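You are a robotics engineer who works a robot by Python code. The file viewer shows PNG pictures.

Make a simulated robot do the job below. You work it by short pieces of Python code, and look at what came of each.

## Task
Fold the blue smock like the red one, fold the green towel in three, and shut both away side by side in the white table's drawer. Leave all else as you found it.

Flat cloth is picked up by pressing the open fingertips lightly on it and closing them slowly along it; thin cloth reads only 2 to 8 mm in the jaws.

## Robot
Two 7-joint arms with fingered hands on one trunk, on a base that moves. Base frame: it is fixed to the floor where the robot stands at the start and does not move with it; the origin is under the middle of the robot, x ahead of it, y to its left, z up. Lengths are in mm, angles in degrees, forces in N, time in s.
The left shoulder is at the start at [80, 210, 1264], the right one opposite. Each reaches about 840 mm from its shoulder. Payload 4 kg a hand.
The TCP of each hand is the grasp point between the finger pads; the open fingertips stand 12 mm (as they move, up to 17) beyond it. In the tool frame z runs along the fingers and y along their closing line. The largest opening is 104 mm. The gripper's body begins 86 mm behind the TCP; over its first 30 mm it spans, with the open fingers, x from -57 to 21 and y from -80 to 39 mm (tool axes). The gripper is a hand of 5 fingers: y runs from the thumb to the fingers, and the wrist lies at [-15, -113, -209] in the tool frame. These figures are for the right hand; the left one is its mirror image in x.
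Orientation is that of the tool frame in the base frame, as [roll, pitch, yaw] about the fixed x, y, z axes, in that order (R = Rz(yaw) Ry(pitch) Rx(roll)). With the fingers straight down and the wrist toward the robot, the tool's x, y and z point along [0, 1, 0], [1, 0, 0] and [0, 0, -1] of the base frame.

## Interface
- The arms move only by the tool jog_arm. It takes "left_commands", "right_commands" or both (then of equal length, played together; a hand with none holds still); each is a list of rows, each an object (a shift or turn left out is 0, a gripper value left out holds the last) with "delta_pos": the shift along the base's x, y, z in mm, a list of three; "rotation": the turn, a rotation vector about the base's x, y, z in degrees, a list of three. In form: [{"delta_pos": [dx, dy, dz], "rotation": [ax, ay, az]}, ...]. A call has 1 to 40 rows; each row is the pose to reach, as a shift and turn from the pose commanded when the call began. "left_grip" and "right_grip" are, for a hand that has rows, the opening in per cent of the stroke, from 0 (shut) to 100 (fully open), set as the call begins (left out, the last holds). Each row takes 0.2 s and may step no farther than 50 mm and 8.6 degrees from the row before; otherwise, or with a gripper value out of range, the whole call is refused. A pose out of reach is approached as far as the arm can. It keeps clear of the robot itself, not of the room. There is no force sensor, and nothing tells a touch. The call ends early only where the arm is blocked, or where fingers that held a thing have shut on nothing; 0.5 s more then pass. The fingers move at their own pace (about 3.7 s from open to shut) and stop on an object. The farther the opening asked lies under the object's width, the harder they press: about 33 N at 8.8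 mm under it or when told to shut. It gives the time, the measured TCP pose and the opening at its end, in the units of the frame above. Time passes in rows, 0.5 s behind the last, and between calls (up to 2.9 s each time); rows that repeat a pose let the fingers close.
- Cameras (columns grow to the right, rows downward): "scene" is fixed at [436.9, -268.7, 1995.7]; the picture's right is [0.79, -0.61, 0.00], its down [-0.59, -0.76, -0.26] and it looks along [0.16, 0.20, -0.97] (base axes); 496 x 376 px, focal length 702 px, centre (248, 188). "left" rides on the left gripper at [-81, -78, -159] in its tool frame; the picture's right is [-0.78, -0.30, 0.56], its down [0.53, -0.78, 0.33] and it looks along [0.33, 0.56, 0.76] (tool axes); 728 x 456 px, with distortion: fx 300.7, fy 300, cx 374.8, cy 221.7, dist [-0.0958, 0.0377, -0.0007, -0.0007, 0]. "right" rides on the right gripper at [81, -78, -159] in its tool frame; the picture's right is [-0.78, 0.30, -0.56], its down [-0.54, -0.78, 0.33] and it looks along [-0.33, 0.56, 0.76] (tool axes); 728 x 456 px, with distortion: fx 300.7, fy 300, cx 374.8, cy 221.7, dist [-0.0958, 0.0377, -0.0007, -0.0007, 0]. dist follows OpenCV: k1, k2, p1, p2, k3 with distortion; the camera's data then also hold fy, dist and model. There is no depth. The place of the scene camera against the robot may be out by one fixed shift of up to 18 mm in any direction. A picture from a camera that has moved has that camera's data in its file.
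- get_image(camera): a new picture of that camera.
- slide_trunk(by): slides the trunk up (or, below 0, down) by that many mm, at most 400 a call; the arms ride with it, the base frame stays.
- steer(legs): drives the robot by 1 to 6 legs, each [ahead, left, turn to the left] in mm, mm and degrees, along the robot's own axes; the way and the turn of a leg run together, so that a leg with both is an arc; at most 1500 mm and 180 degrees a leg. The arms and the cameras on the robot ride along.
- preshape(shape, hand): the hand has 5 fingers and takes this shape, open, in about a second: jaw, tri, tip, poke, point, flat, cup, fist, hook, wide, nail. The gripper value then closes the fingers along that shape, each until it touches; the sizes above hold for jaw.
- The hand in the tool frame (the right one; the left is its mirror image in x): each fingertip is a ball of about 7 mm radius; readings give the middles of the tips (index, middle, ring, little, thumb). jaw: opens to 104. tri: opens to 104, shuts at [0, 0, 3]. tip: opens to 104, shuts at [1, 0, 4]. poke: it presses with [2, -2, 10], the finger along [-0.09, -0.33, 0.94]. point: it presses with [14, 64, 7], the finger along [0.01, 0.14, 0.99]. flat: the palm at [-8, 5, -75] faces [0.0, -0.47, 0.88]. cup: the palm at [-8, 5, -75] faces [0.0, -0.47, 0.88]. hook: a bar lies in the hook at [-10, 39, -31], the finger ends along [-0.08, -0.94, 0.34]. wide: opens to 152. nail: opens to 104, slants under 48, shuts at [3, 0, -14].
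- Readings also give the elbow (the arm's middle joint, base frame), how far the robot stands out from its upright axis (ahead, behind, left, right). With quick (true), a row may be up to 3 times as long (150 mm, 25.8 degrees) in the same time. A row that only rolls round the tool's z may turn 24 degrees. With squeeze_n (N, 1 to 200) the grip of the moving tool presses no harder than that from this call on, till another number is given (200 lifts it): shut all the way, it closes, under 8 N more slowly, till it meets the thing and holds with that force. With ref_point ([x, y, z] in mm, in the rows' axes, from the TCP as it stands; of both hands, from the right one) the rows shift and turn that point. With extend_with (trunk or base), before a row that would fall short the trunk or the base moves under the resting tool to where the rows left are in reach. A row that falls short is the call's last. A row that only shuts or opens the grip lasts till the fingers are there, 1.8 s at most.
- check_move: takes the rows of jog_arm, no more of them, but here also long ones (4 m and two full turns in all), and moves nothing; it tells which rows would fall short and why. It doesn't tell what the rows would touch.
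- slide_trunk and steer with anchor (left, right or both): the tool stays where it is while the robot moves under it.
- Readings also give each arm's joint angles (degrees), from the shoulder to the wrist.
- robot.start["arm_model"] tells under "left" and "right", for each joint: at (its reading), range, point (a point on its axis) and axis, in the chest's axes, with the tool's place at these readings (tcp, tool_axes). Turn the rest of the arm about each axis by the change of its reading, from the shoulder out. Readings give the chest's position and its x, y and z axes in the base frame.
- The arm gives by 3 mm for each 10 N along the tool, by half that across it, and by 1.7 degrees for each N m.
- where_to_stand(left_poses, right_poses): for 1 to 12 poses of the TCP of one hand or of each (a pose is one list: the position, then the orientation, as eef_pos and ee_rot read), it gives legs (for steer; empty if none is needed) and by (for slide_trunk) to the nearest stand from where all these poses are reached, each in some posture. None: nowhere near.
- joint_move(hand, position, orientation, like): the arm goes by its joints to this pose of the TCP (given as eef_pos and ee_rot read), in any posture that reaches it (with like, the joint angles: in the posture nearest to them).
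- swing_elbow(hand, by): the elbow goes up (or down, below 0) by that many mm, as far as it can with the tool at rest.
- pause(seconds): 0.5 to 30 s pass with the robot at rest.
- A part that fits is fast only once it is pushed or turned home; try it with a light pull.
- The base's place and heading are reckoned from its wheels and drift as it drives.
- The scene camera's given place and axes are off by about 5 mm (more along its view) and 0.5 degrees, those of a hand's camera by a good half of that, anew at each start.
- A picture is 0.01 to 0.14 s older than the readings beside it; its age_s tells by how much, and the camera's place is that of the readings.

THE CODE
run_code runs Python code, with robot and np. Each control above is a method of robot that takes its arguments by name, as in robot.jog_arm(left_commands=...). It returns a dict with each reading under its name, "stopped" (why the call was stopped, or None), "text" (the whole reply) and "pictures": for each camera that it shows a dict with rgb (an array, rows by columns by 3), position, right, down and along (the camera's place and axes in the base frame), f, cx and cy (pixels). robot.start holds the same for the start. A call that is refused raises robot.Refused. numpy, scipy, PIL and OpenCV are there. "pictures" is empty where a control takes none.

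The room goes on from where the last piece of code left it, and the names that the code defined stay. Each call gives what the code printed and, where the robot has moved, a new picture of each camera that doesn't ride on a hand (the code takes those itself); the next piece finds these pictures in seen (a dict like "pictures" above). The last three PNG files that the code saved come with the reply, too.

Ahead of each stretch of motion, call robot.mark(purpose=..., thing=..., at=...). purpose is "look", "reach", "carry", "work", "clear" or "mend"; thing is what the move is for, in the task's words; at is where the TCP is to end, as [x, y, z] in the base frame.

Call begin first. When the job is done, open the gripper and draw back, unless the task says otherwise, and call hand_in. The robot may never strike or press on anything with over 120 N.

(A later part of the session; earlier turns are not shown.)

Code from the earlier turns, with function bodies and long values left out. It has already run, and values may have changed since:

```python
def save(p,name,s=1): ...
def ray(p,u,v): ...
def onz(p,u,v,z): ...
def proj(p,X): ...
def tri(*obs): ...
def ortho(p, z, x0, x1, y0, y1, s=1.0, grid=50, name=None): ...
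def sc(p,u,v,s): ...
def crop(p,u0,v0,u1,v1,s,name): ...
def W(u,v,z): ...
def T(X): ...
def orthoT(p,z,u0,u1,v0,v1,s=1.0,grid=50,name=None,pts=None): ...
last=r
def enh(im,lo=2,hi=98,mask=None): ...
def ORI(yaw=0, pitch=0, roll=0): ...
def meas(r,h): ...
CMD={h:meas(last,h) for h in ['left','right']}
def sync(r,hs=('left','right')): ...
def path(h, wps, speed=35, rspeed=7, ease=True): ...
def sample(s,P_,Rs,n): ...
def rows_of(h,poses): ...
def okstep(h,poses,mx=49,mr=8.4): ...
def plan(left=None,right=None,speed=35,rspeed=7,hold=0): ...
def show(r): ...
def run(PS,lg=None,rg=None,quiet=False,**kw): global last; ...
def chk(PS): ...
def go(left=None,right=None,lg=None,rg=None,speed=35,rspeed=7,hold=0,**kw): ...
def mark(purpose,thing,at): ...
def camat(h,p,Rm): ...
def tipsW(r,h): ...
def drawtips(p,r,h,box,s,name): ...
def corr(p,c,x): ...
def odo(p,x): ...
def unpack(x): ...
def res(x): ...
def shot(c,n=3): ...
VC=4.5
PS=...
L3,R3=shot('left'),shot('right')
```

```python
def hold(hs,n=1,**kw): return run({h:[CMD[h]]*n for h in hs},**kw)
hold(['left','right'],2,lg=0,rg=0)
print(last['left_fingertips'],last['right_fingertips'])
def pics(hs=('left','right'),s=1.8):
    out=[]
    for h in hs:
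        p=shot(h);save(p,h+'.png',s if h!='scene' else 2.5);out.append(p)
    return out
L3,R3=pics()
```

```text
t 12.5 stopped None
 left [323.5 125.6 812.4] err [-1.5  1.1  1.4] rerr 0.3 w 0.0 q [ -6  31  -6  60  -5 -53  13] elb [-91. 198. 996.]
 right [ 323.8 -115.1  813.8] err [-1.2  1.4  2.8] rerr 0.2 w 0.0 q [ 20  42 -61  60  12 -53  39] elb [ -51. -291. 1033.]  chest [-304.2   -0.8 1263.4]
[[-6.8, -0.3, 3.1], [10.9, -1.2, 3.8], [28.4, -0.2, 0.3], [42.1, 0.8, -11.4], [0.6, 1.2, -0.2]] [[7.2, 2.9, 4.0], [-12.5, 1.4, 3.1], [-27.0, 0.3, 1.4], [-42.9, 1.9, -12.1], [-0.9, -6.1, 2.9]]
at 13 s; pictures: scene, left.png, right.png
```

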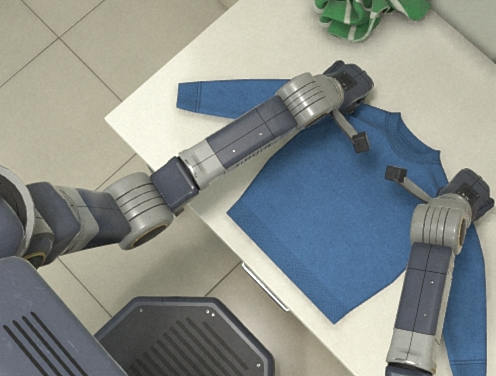

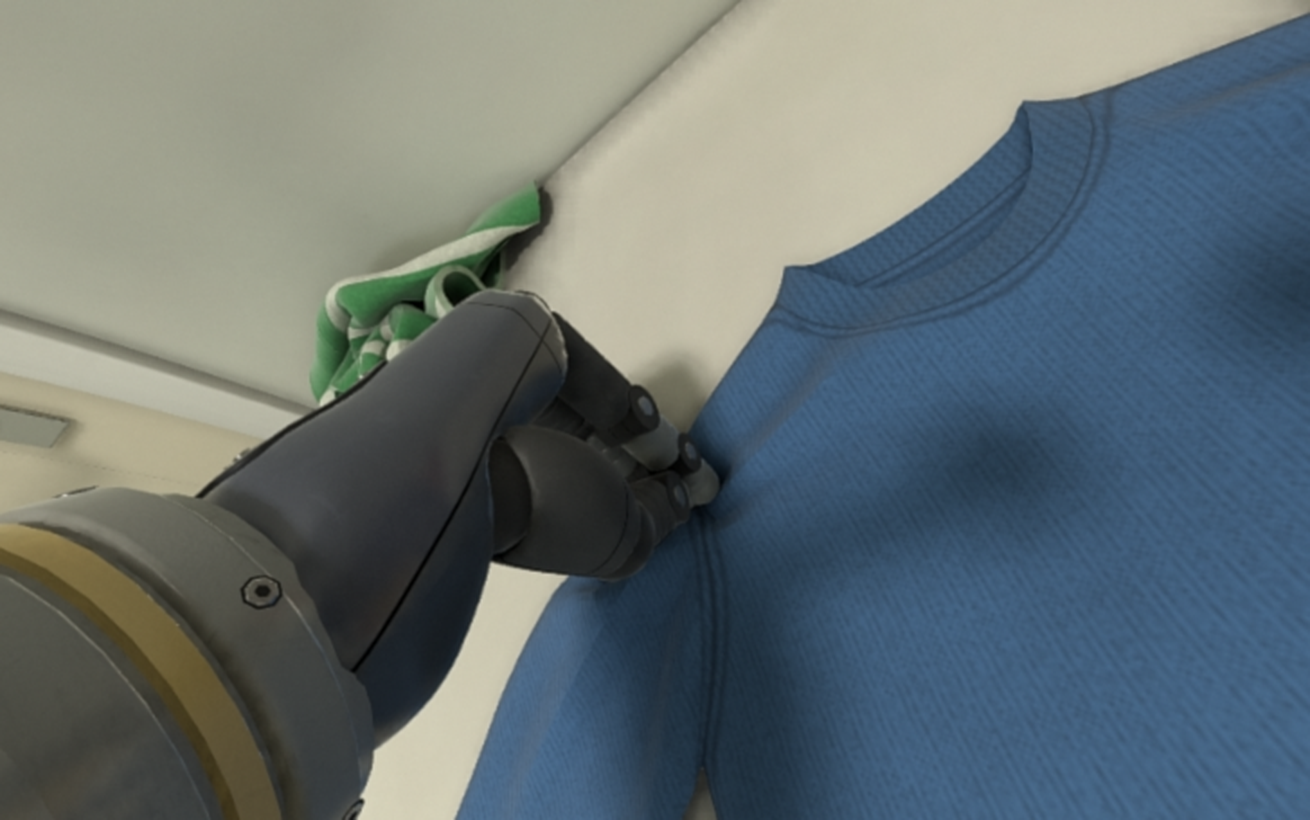

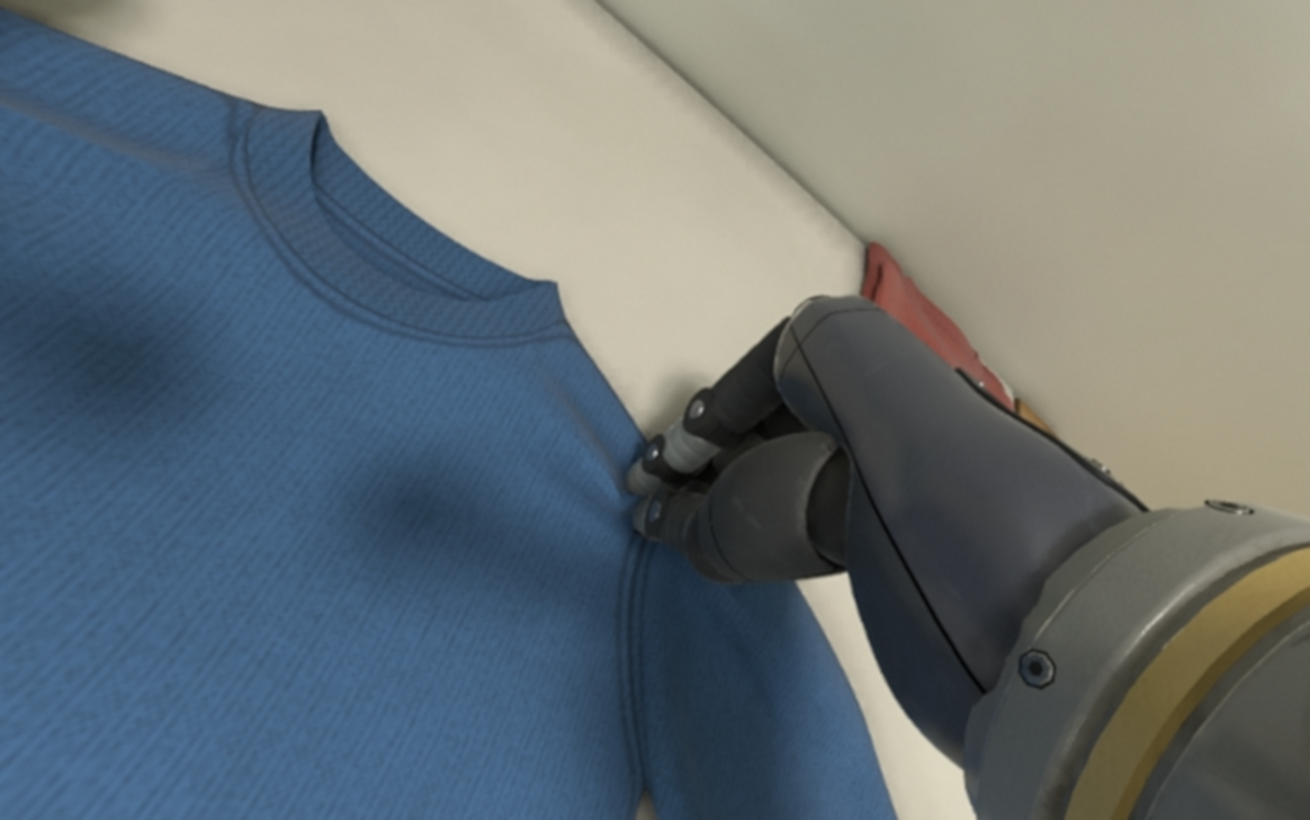

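```python
mark('work','blue smock',(315,VC+120,880))
go(left=[((315,VC+120,880),None)],right=[((315,VC-121,880),None)],speed=18)
print(last['left_fingertips'],last['right_fingertips'])
L3,R3=pics()
```

```text
t 13.8 stopped None
 left [313.4 124.8 880.8] err [-1.6  0.3  0.8] rerr 0.3 w 0.0 q [ -6  32  -6  72  -4 -66  12] elb [-89. 198. 998.]
 right [ 313.2 -116.1  880.9] err [-1.8  0.4  0.9] rerr 0.2 w 0.0 q [ 23  44 -61  73  15 -65  38] elb [ -48. -305. 1041.]  chest [-303.6   -1.  1263.5]
[[-5.5, 4.3, 3.4], [11.3, -0.3, 2.7], [28.0, 4.1, 1.0], [41.6, 5.1, -11.3], [2.7, 1.3, -0.4]] [[7.6, 3.9, 5.2], [-8.6, 5.4, 4.7], [-27.0, 0.3, 1.4], [-42.9, 1.9, -12.1], [-1.2, -3.7, 2.4]]
at 15 s; pictures: scene, left.png, right.png
```

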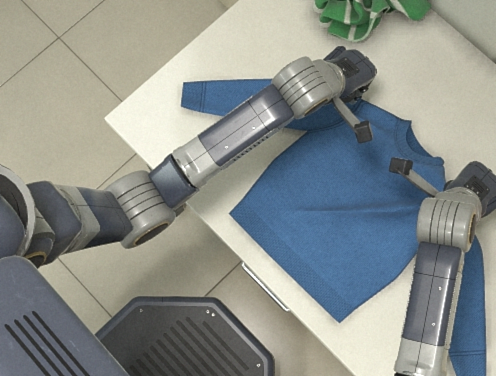

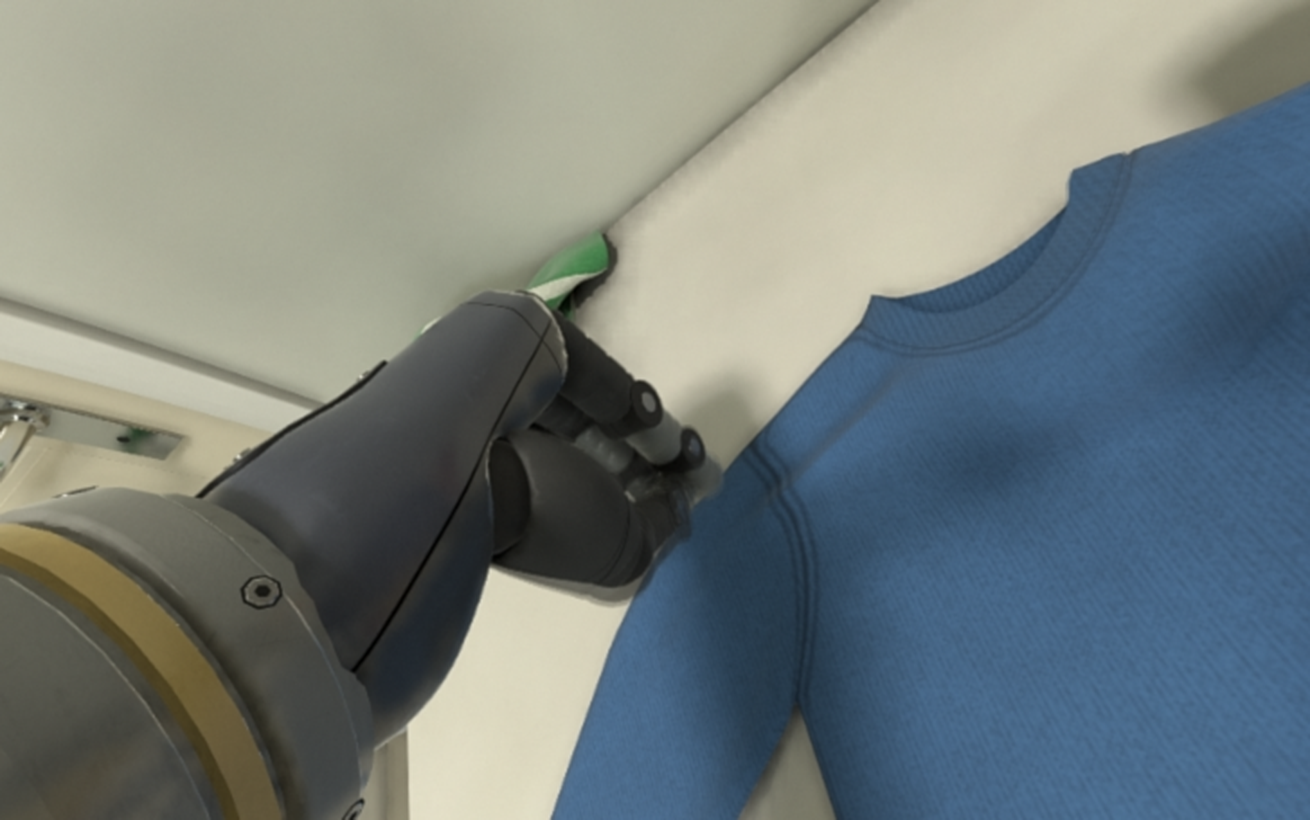

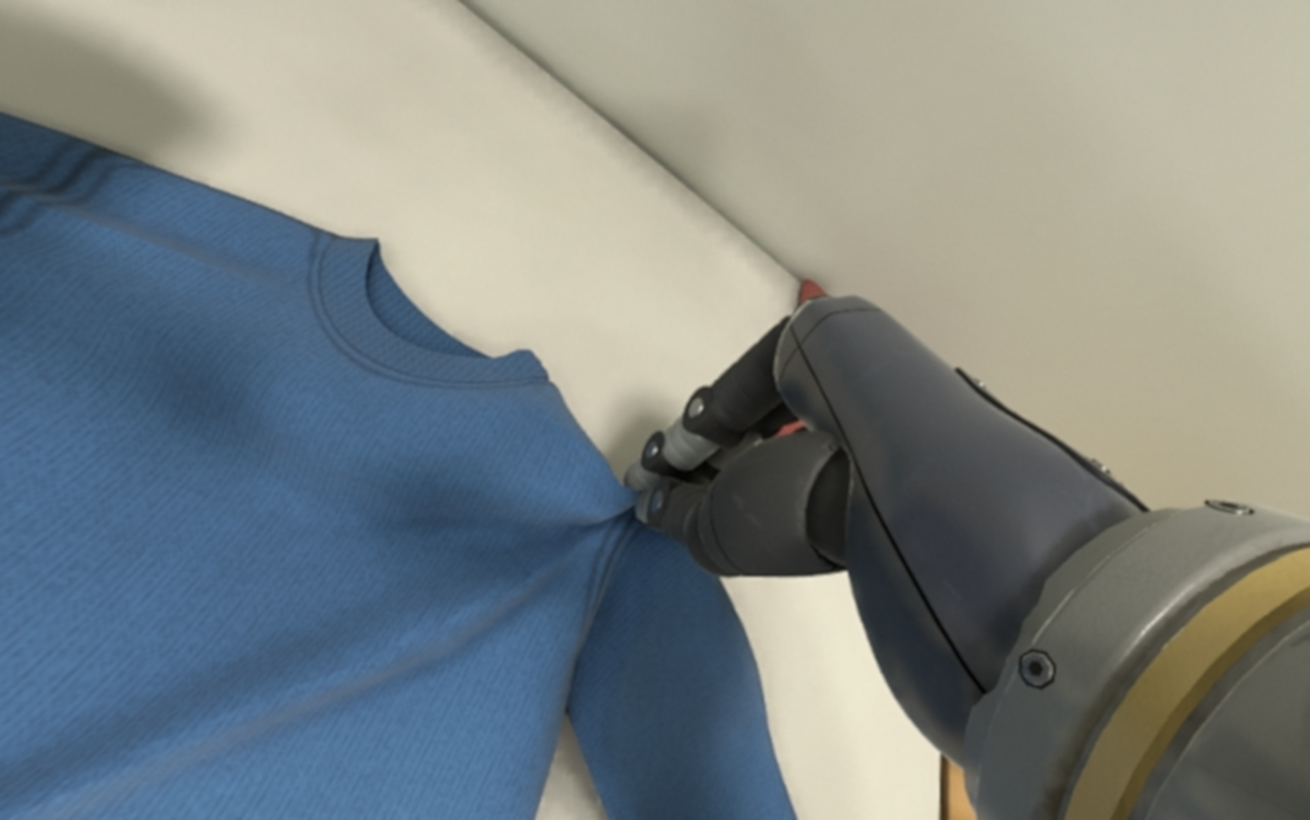

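```python
Lp=shot('left',1);Rp=shot('right',1)
orthoT(Lp,805,150,450,-100,300,3,name='o1.png')
crop(Lp,280,190,460,350,6,'c1.png');crop(Rp,290,190,470,350,6,'c2.png')
for i in range(3):
    r=robot.get_image(camera='right'); print(r.get('t'),r.get('left_fingertips'),r.get('right_fingertips'))
```

```text
None None None
None None None
None None None
at 15 s; pictures: o1.png, c1.png, c2.png
```

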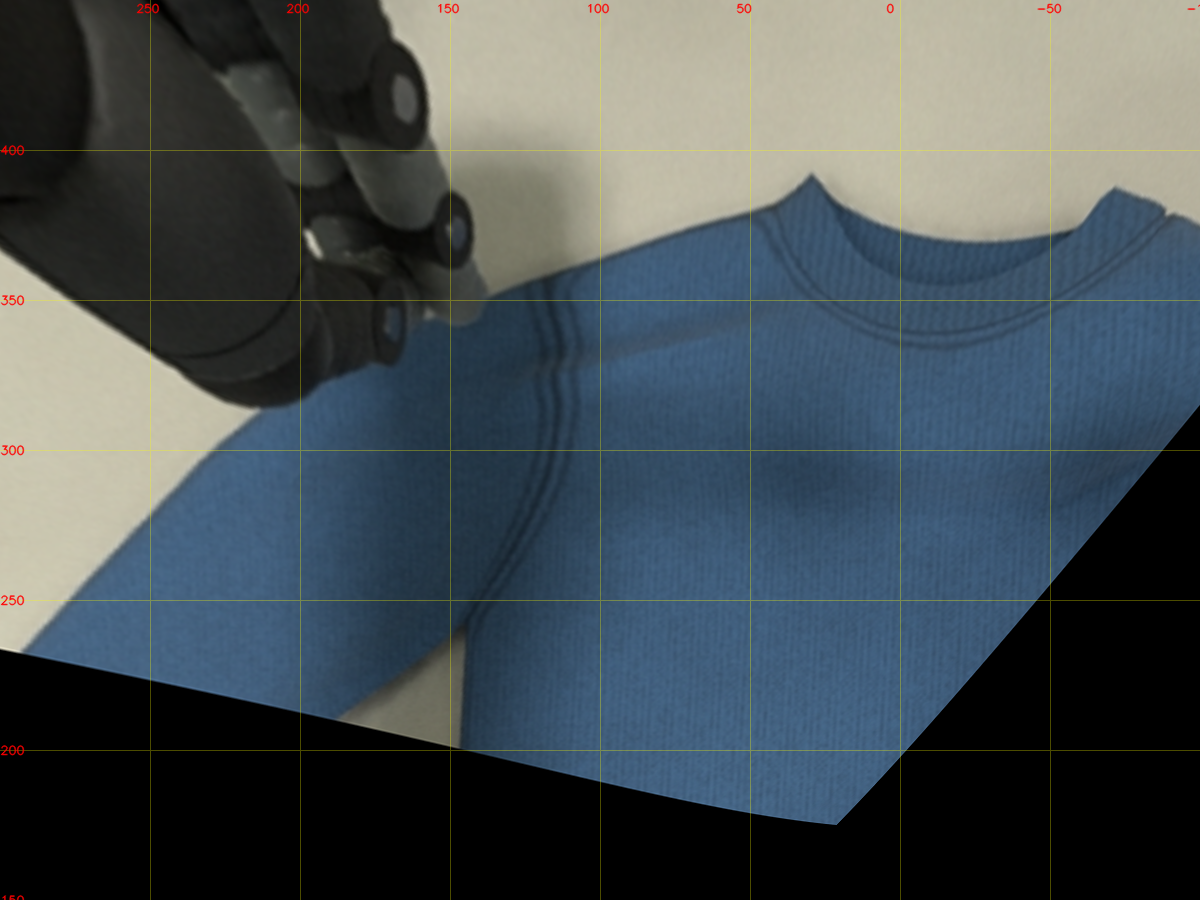

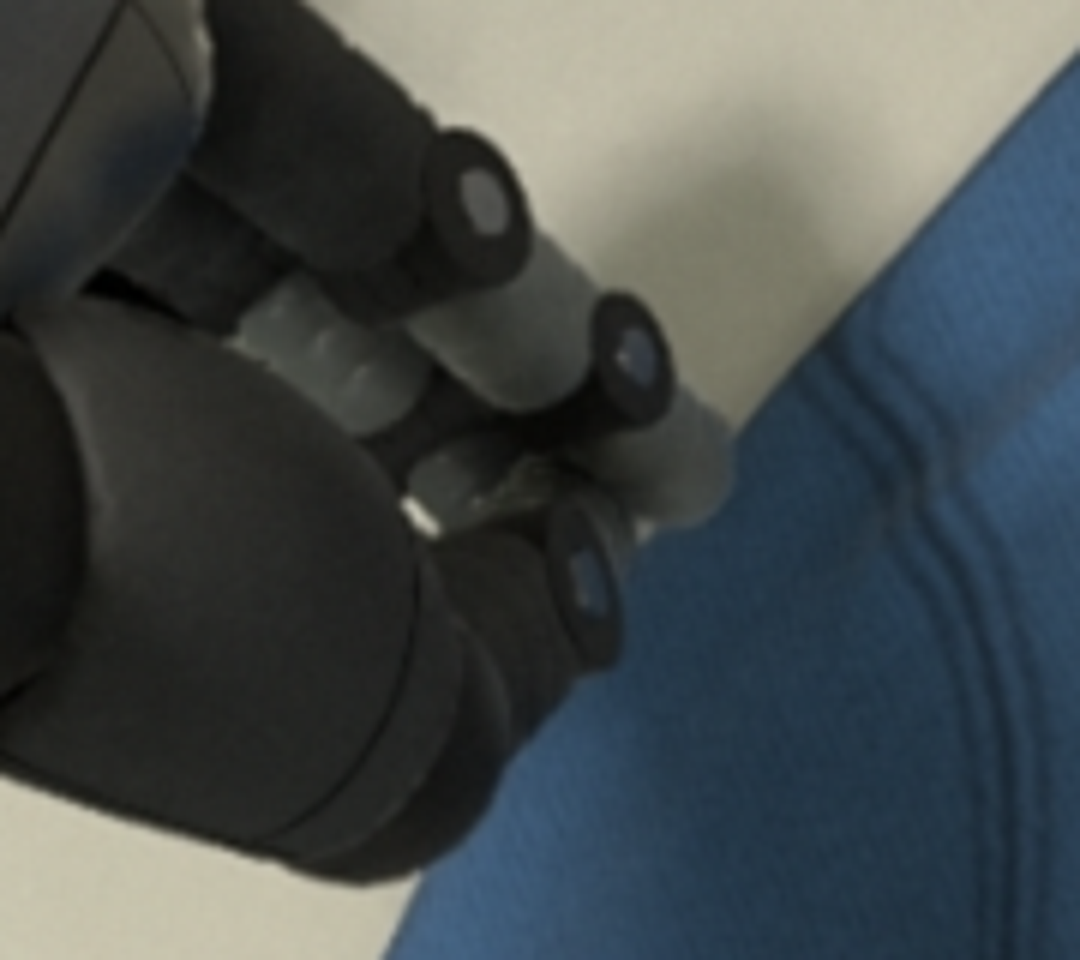

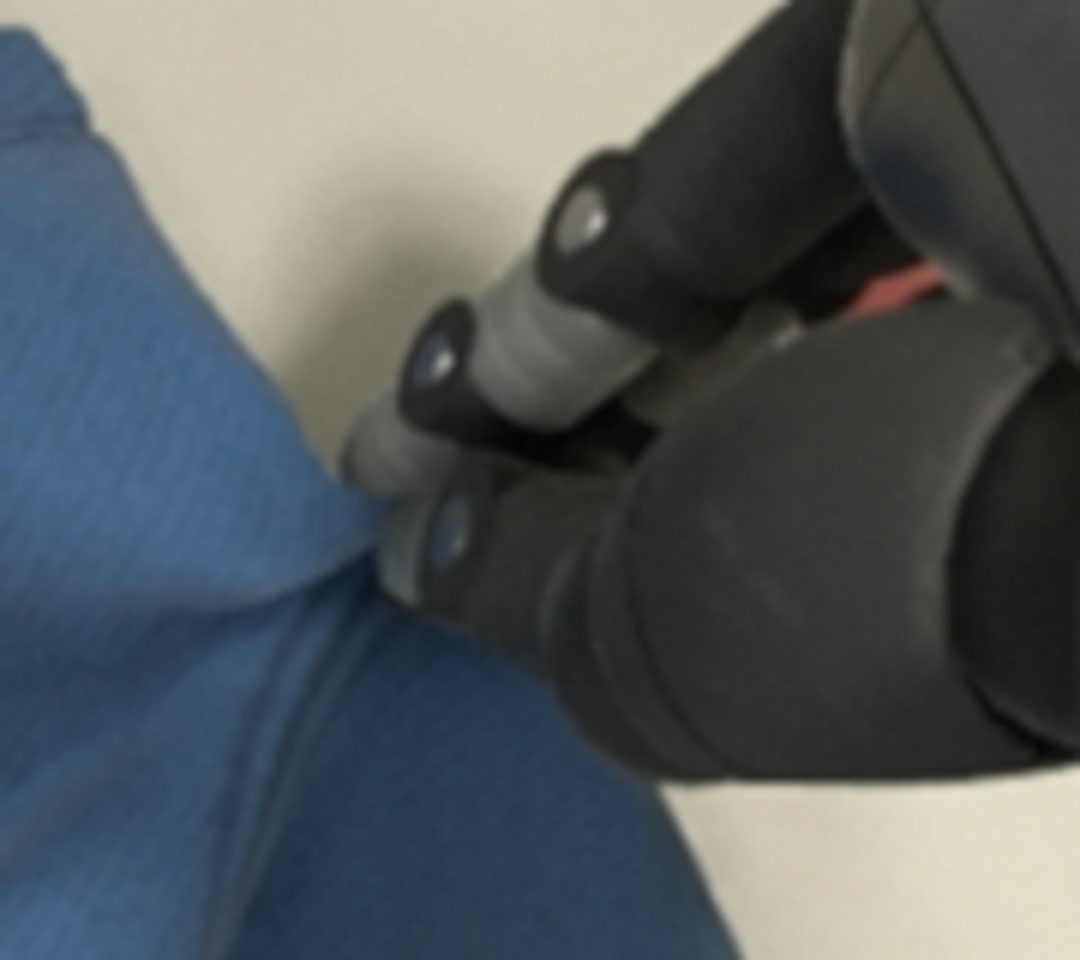

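```python
mark('mend','blue smock',(325,109,810))
go(left=[((324,110,835),None,9),((325,109,810),None,6)],lg=43)
print(last['left_fingertips'])
hold(['left'],1,lg=0,squeeze_n=7)
print(last['left_fingertips'],last['right_fingertips'])
Lp=shot('left',1);crop(Lp,280,170,480,350,6,'c1.png')
```

```text
t 17.5 stopped None
 left [324.4 109.6 813.5] err [-0.6  0.6  3.5] rerr 0.2 w 45.0 q [ -8  32  -6  59  -6 -53  16] elb [-89. 194. 998.]
 right [ 313.1 -115.9  881.1] err [-1.9  0.6  1.1] rerr 0.2 w 0.0 q [ 23  44 -61  72  15 -65  38] elb [ -48. -305. 1041.]  chest [-304.3   -1.1 1263.6]
[[-6.7, 30.1, 4.0], [10.2, 29.6, 3.6], [27.9, 29.7, 1.3], [42.8, 30.9, -11.6], [1.3, -31.1, 3.1]]
t 20.1 stopped None
 left [324.4 109.5 813.8] err [-0.6  0.5  3.8] rerr 0.2 w 0.0 q [ -8  32  -6  59  -6 -53  16] elb [-89. 194. 998.]
 right [ 313.4 -116.   880.9] err [-1.6  0.5  0.9] rerr 0.2 w 0.0 q [ 23  44 -61  72  15 -65  38] elb [ -48. -305. 1041.]  chest [-304.2   -1.2 1263.5]
[[-6.8, 4.3, 4.6], [12.4, 3.6, 3.8], [27.6, -0.1, 0.2], [44.0, 1.1, -12.2], [-0.1, -10.2, 4.6]] [[7.6, 3.9, 5.2], [-8.6, 5.4, 4.7], [-27.0, 0.3, 1.4], [-42.9, 1.9, -12.1], [0.2, -1.6, 2.9]]
at 21 s; pictures: scene, c1.png
```

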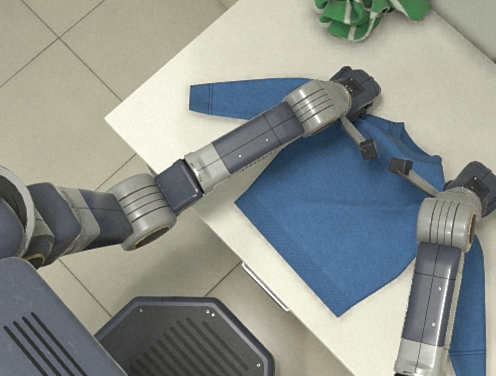

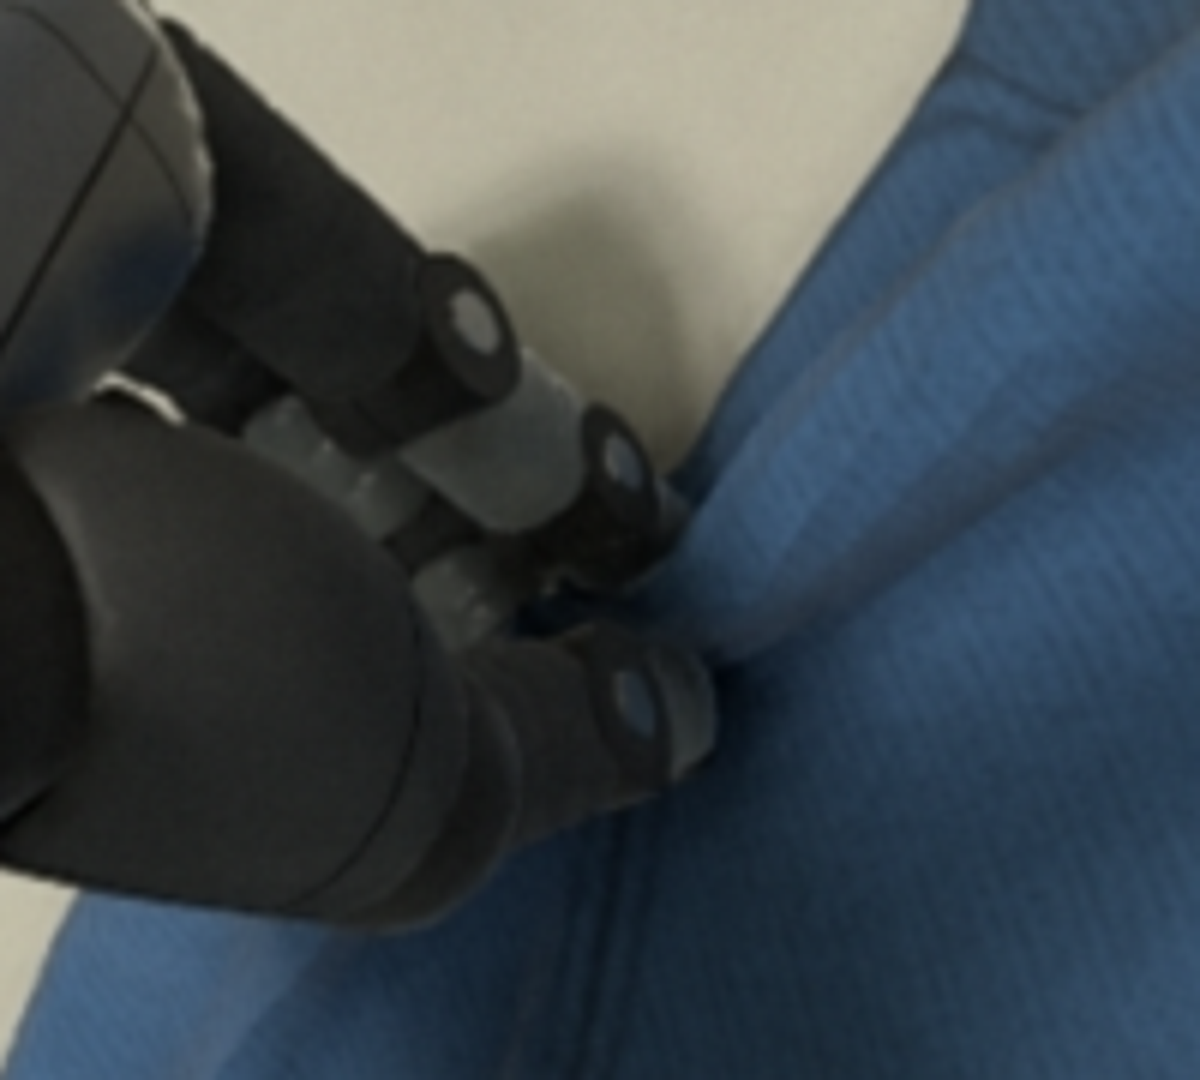

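```python
mark('work','blue smock',(325,VC+116,930))
go(left=[((322,114,870),None),((325,VC+115,925),ORI(0,8))],right=[((318,-116,892),None),((325,VC-119,932),ORI(0,8))],speed=20,squeeze_n=7)
print(last['left_fingertips'],last['right_fingertips'])
L3,R3=pics()
```

```text
t 22.6 stopped None
 left [323.8 120.7 926.2] err [-1.2  1.2  1.2] rerr 0.1 w 0.0 q [ -7  32  -6  79  -6 -66  13] elb [-90. 197. 997.]
 right [ 323.2 -114.1  933.5] err [-1.8  0.4  1.5] rerr 0.1 w 0.0 q [ 24  45 -59  80  11 -67  39] elb [ -47. -310. 1043.]  chest [-303.5   -1.1 1263.5]
[[-6.8, 4.3, 4.6], [12.4, 3.6, 3.8], [27.6, -0.1, 0.2], [44.0, 1.1, -12.2], [-0.1, -10.2, 4.6]] [[7.6, 3.9, 5.2], [-12.6, 3.6, 4.2], [-27.0, 0.3, 1.4], [-42.9, 1.9, -12.1], [-2.7, -4.9, 2.9]]
at 23 s; pictures: scene, left.png, right.png
```

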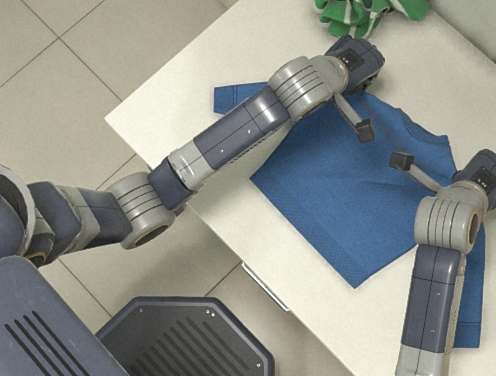

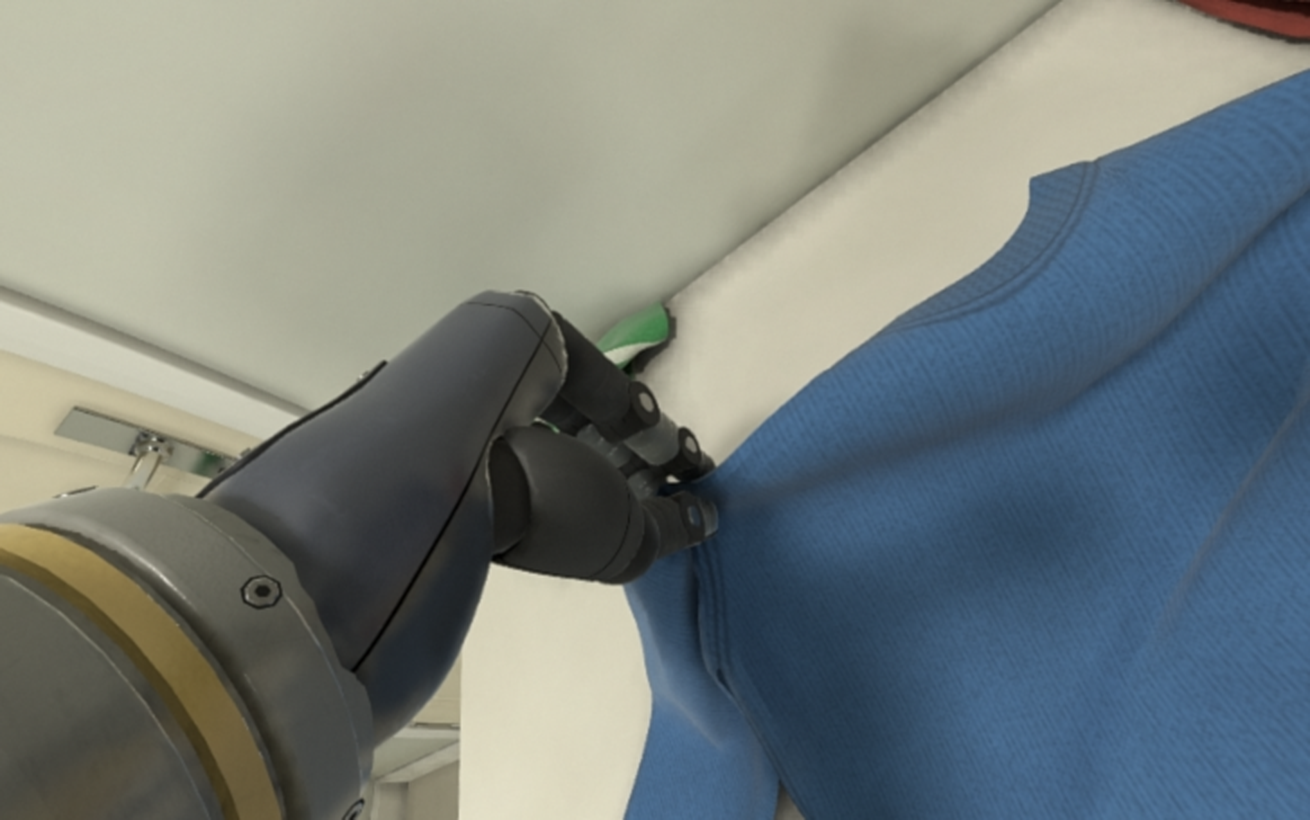

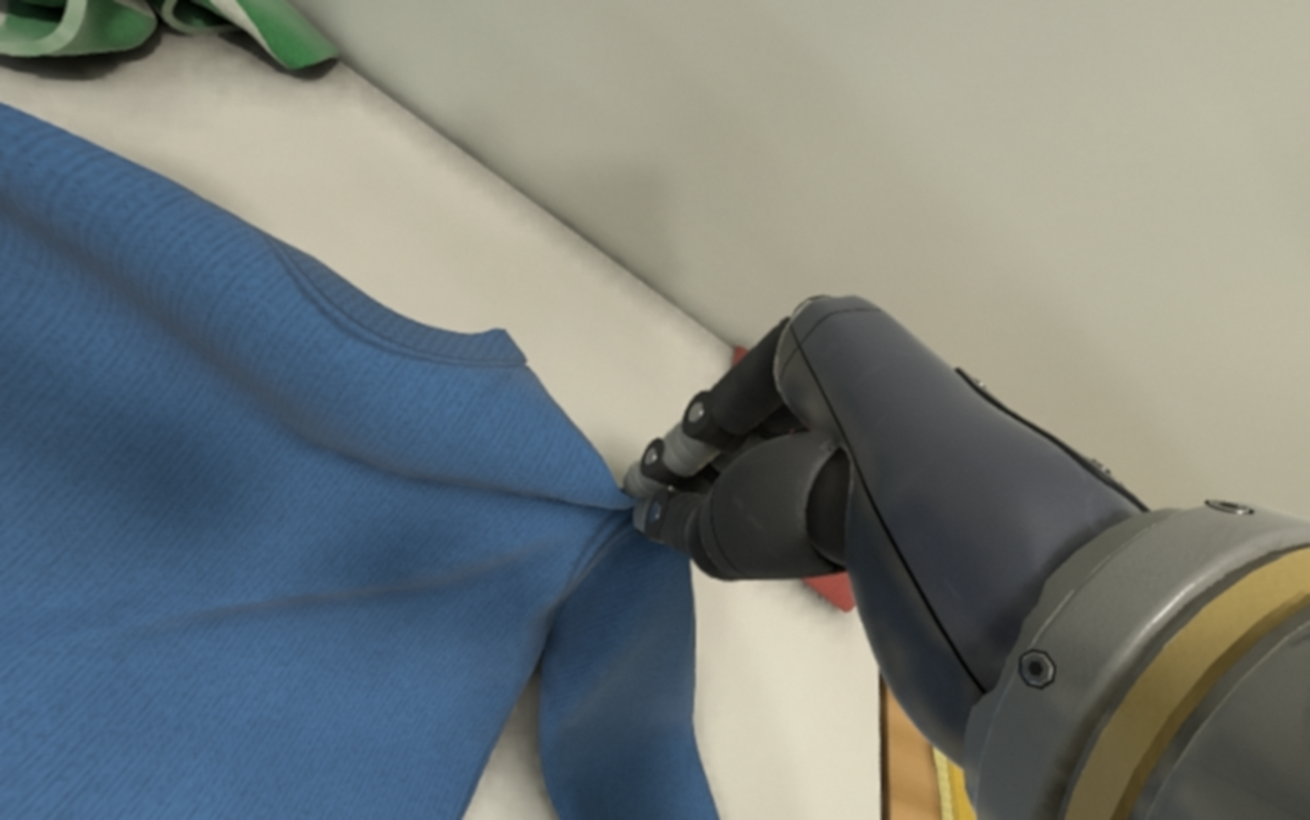

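```python
mark('work','blue smock',(350,VC+116,1140))
PS=plan(left=[((330,VC+117,1040),ORI(0,20)),((350,VC+118,1135),ORI(0,25))],right=[((330,VC-120,1046),ORI(0,20)),((350,VC-121,1141),ORI(0,25))],speed=25)
chk(PS);run(PS)
print(last['left_fingertips'],last['right_fingertips'])
L3,R3,S3=pics(('left','right','scene'))
```

```text
9 rows: every row is in reach
left fingertips at the last pose, as now bent (base frame): [[885.0, -22.0, 1133.0], [882.0, -3.0, 1134.0], [875.0, 12.0, 1136.0], [870.0, 27.0, 1147.0], [871.0, -16.0, 1128.0]]
right fingertips at the last pose, as now bent (base frame): [[907.0, -244.0, 1139.0], [911.0, -264.0, 1139.0], [907.0, -280.0, 1141.0], [905.0, -296.0, 1154.0], [901.0, -254.0, 1137.0]]
t 25.1 stopped None
 left [ 349.4  123.3 1136. ] err [-0.6  0.8  1. ] rerr 0.3 w 0.0 q [ -7  47  -6  92  -7 -77  10] elb [ -24.  189. 1044.]
 right [ 348.5 -115.5 1142.4] err [-1.5  1.   1.4] rerr 0.2 w 0.0 q [ 22  61 -51  92  13 -77  39] elb [   6. -321. 1107.]  chest [-302.9   -0.9 1263.7]
[[-6.8, 4.3, 4.6], [12.4, 3.6, 3.8], [27.6, -0.1, 0.2], [44.0, 1.1, -12.2], [-0.1, -10.2, 4.6]] [[8.4, 2.3, 3.8], [-10.8, 3.6, 4.7], [-27.0, 0.3, 1.4], [-42.9, 1.9, -12.1], [-1.0, -5.9, 3.3]]
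at 30 s; pictures: scene, left.png, right.png, scene.png
```

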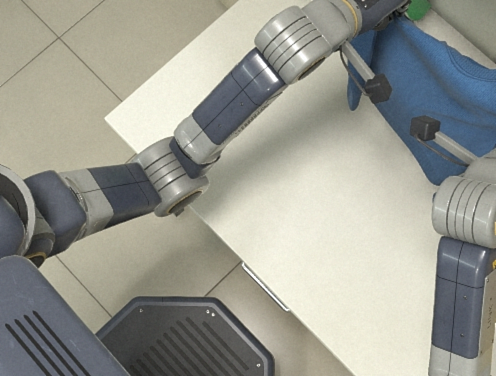

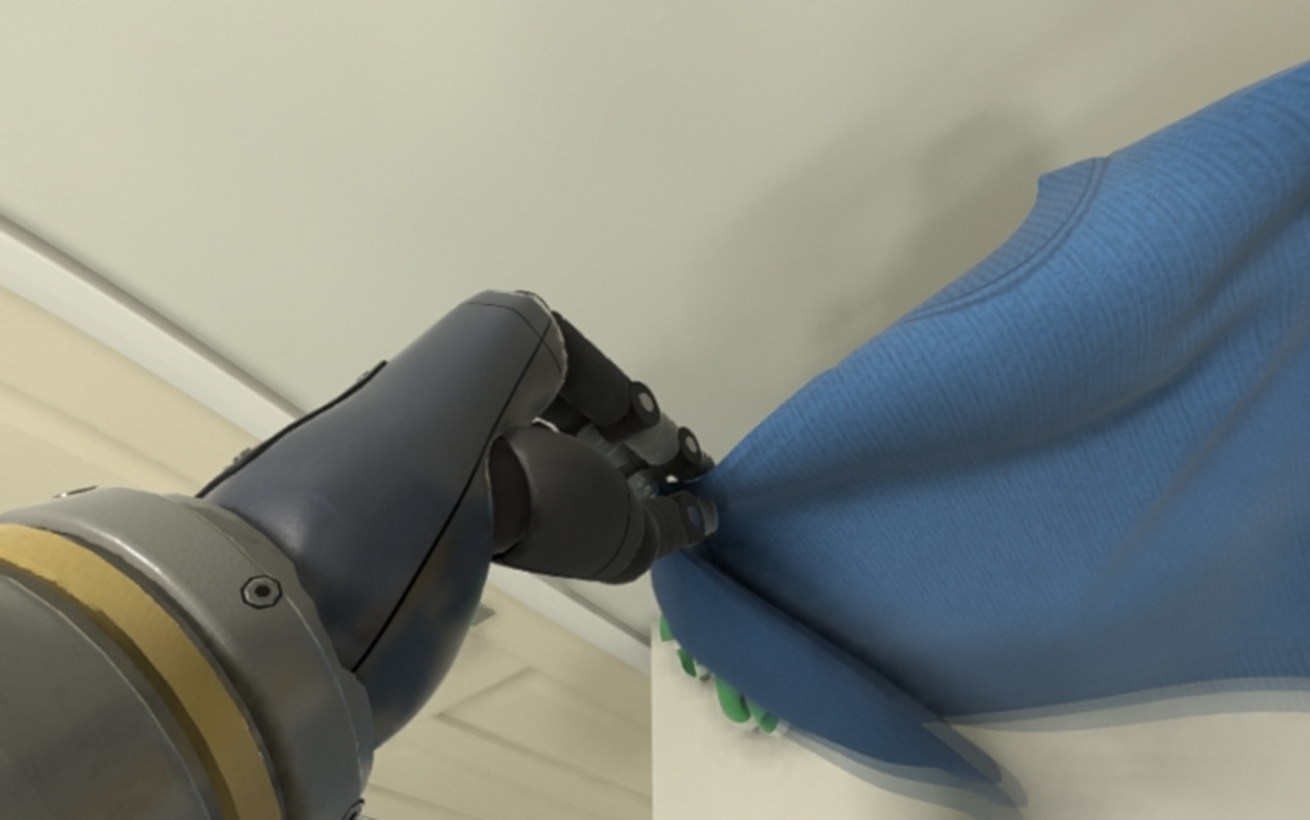

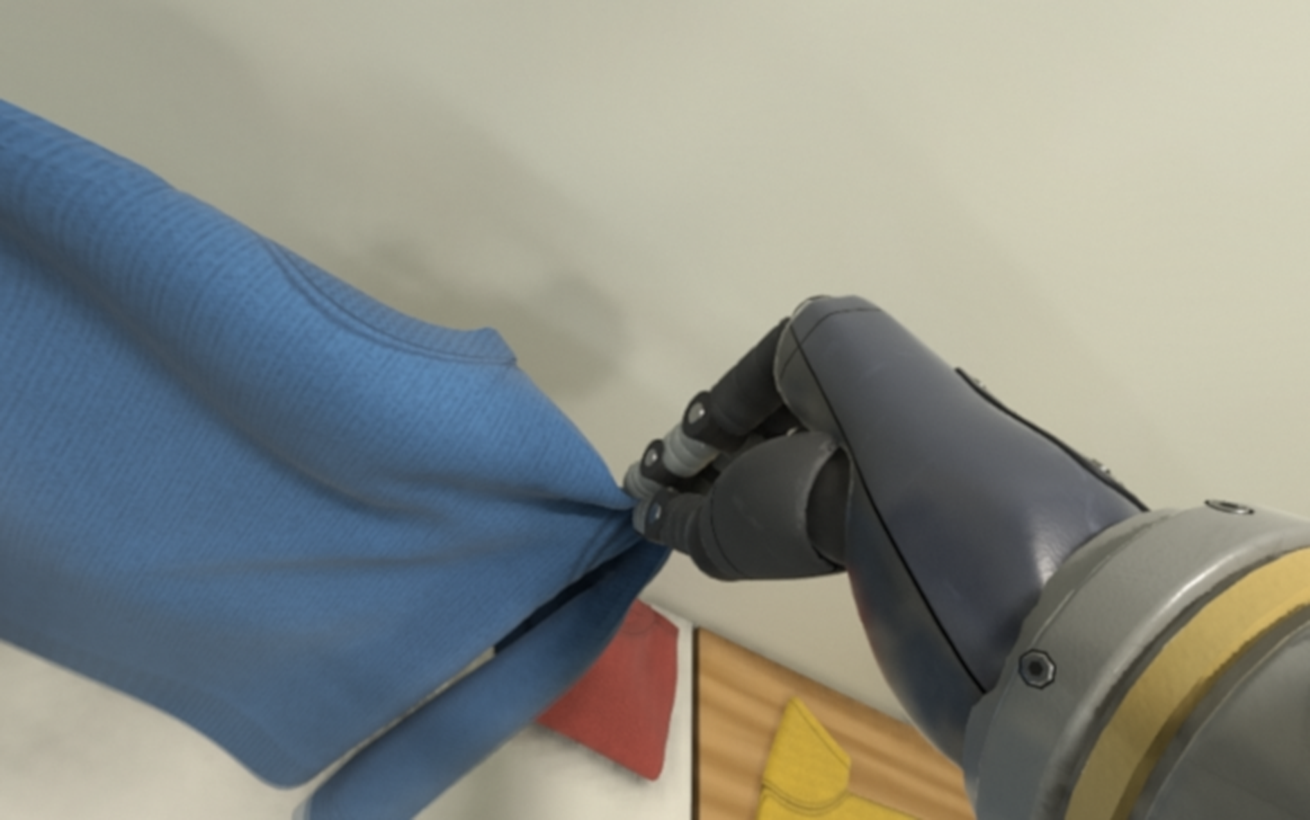

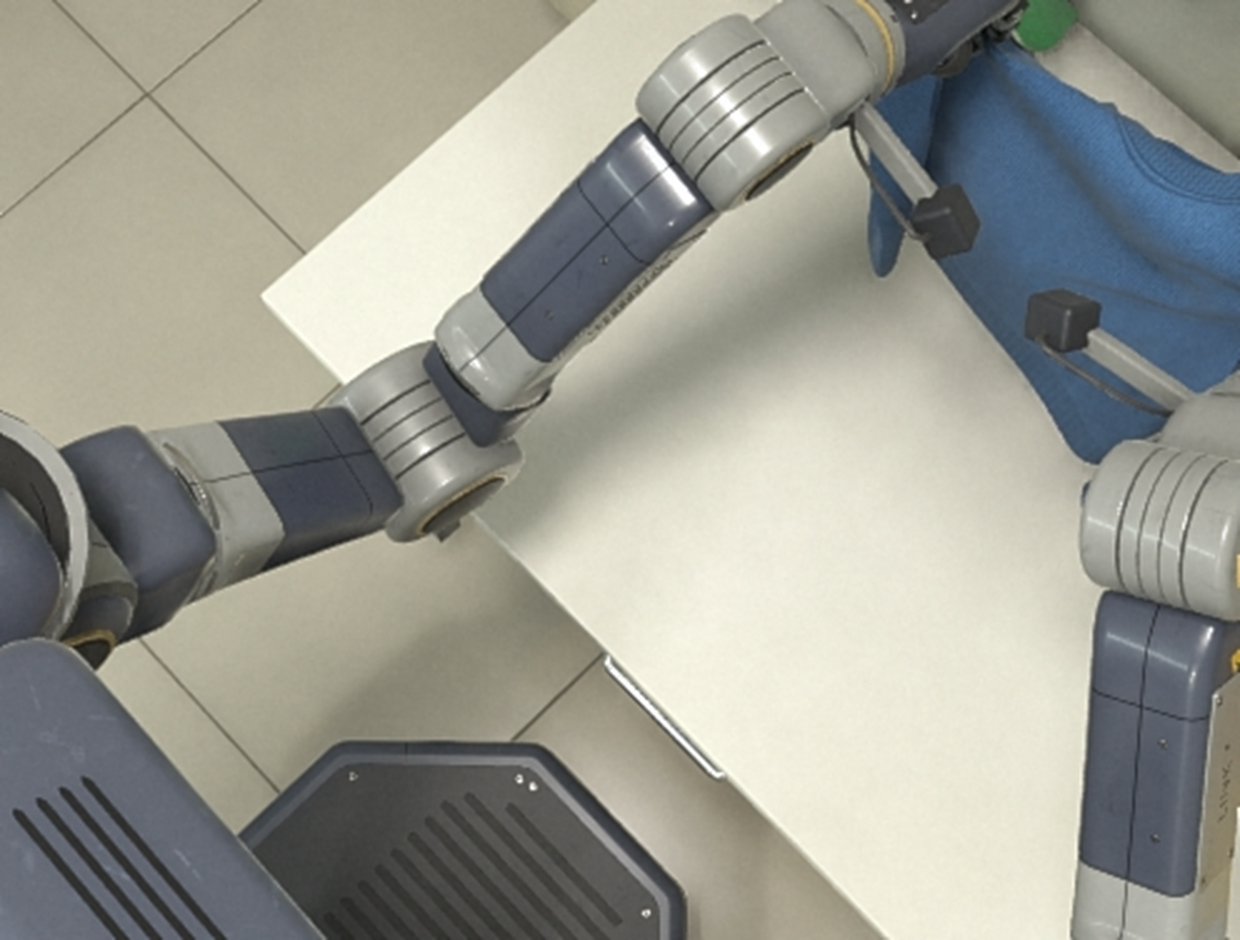

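```python
Lp=shot('left',1);Rp=shot('right',1);Sp=shot('scene',1)
save(Lp,'left.png',1.8);save(Rp,'right.png',1.8);crop(Sp,320,0,496,220,5,'c1.png')
```

```text
at 30 s; pictures: left.png, right.png, c1.png
```

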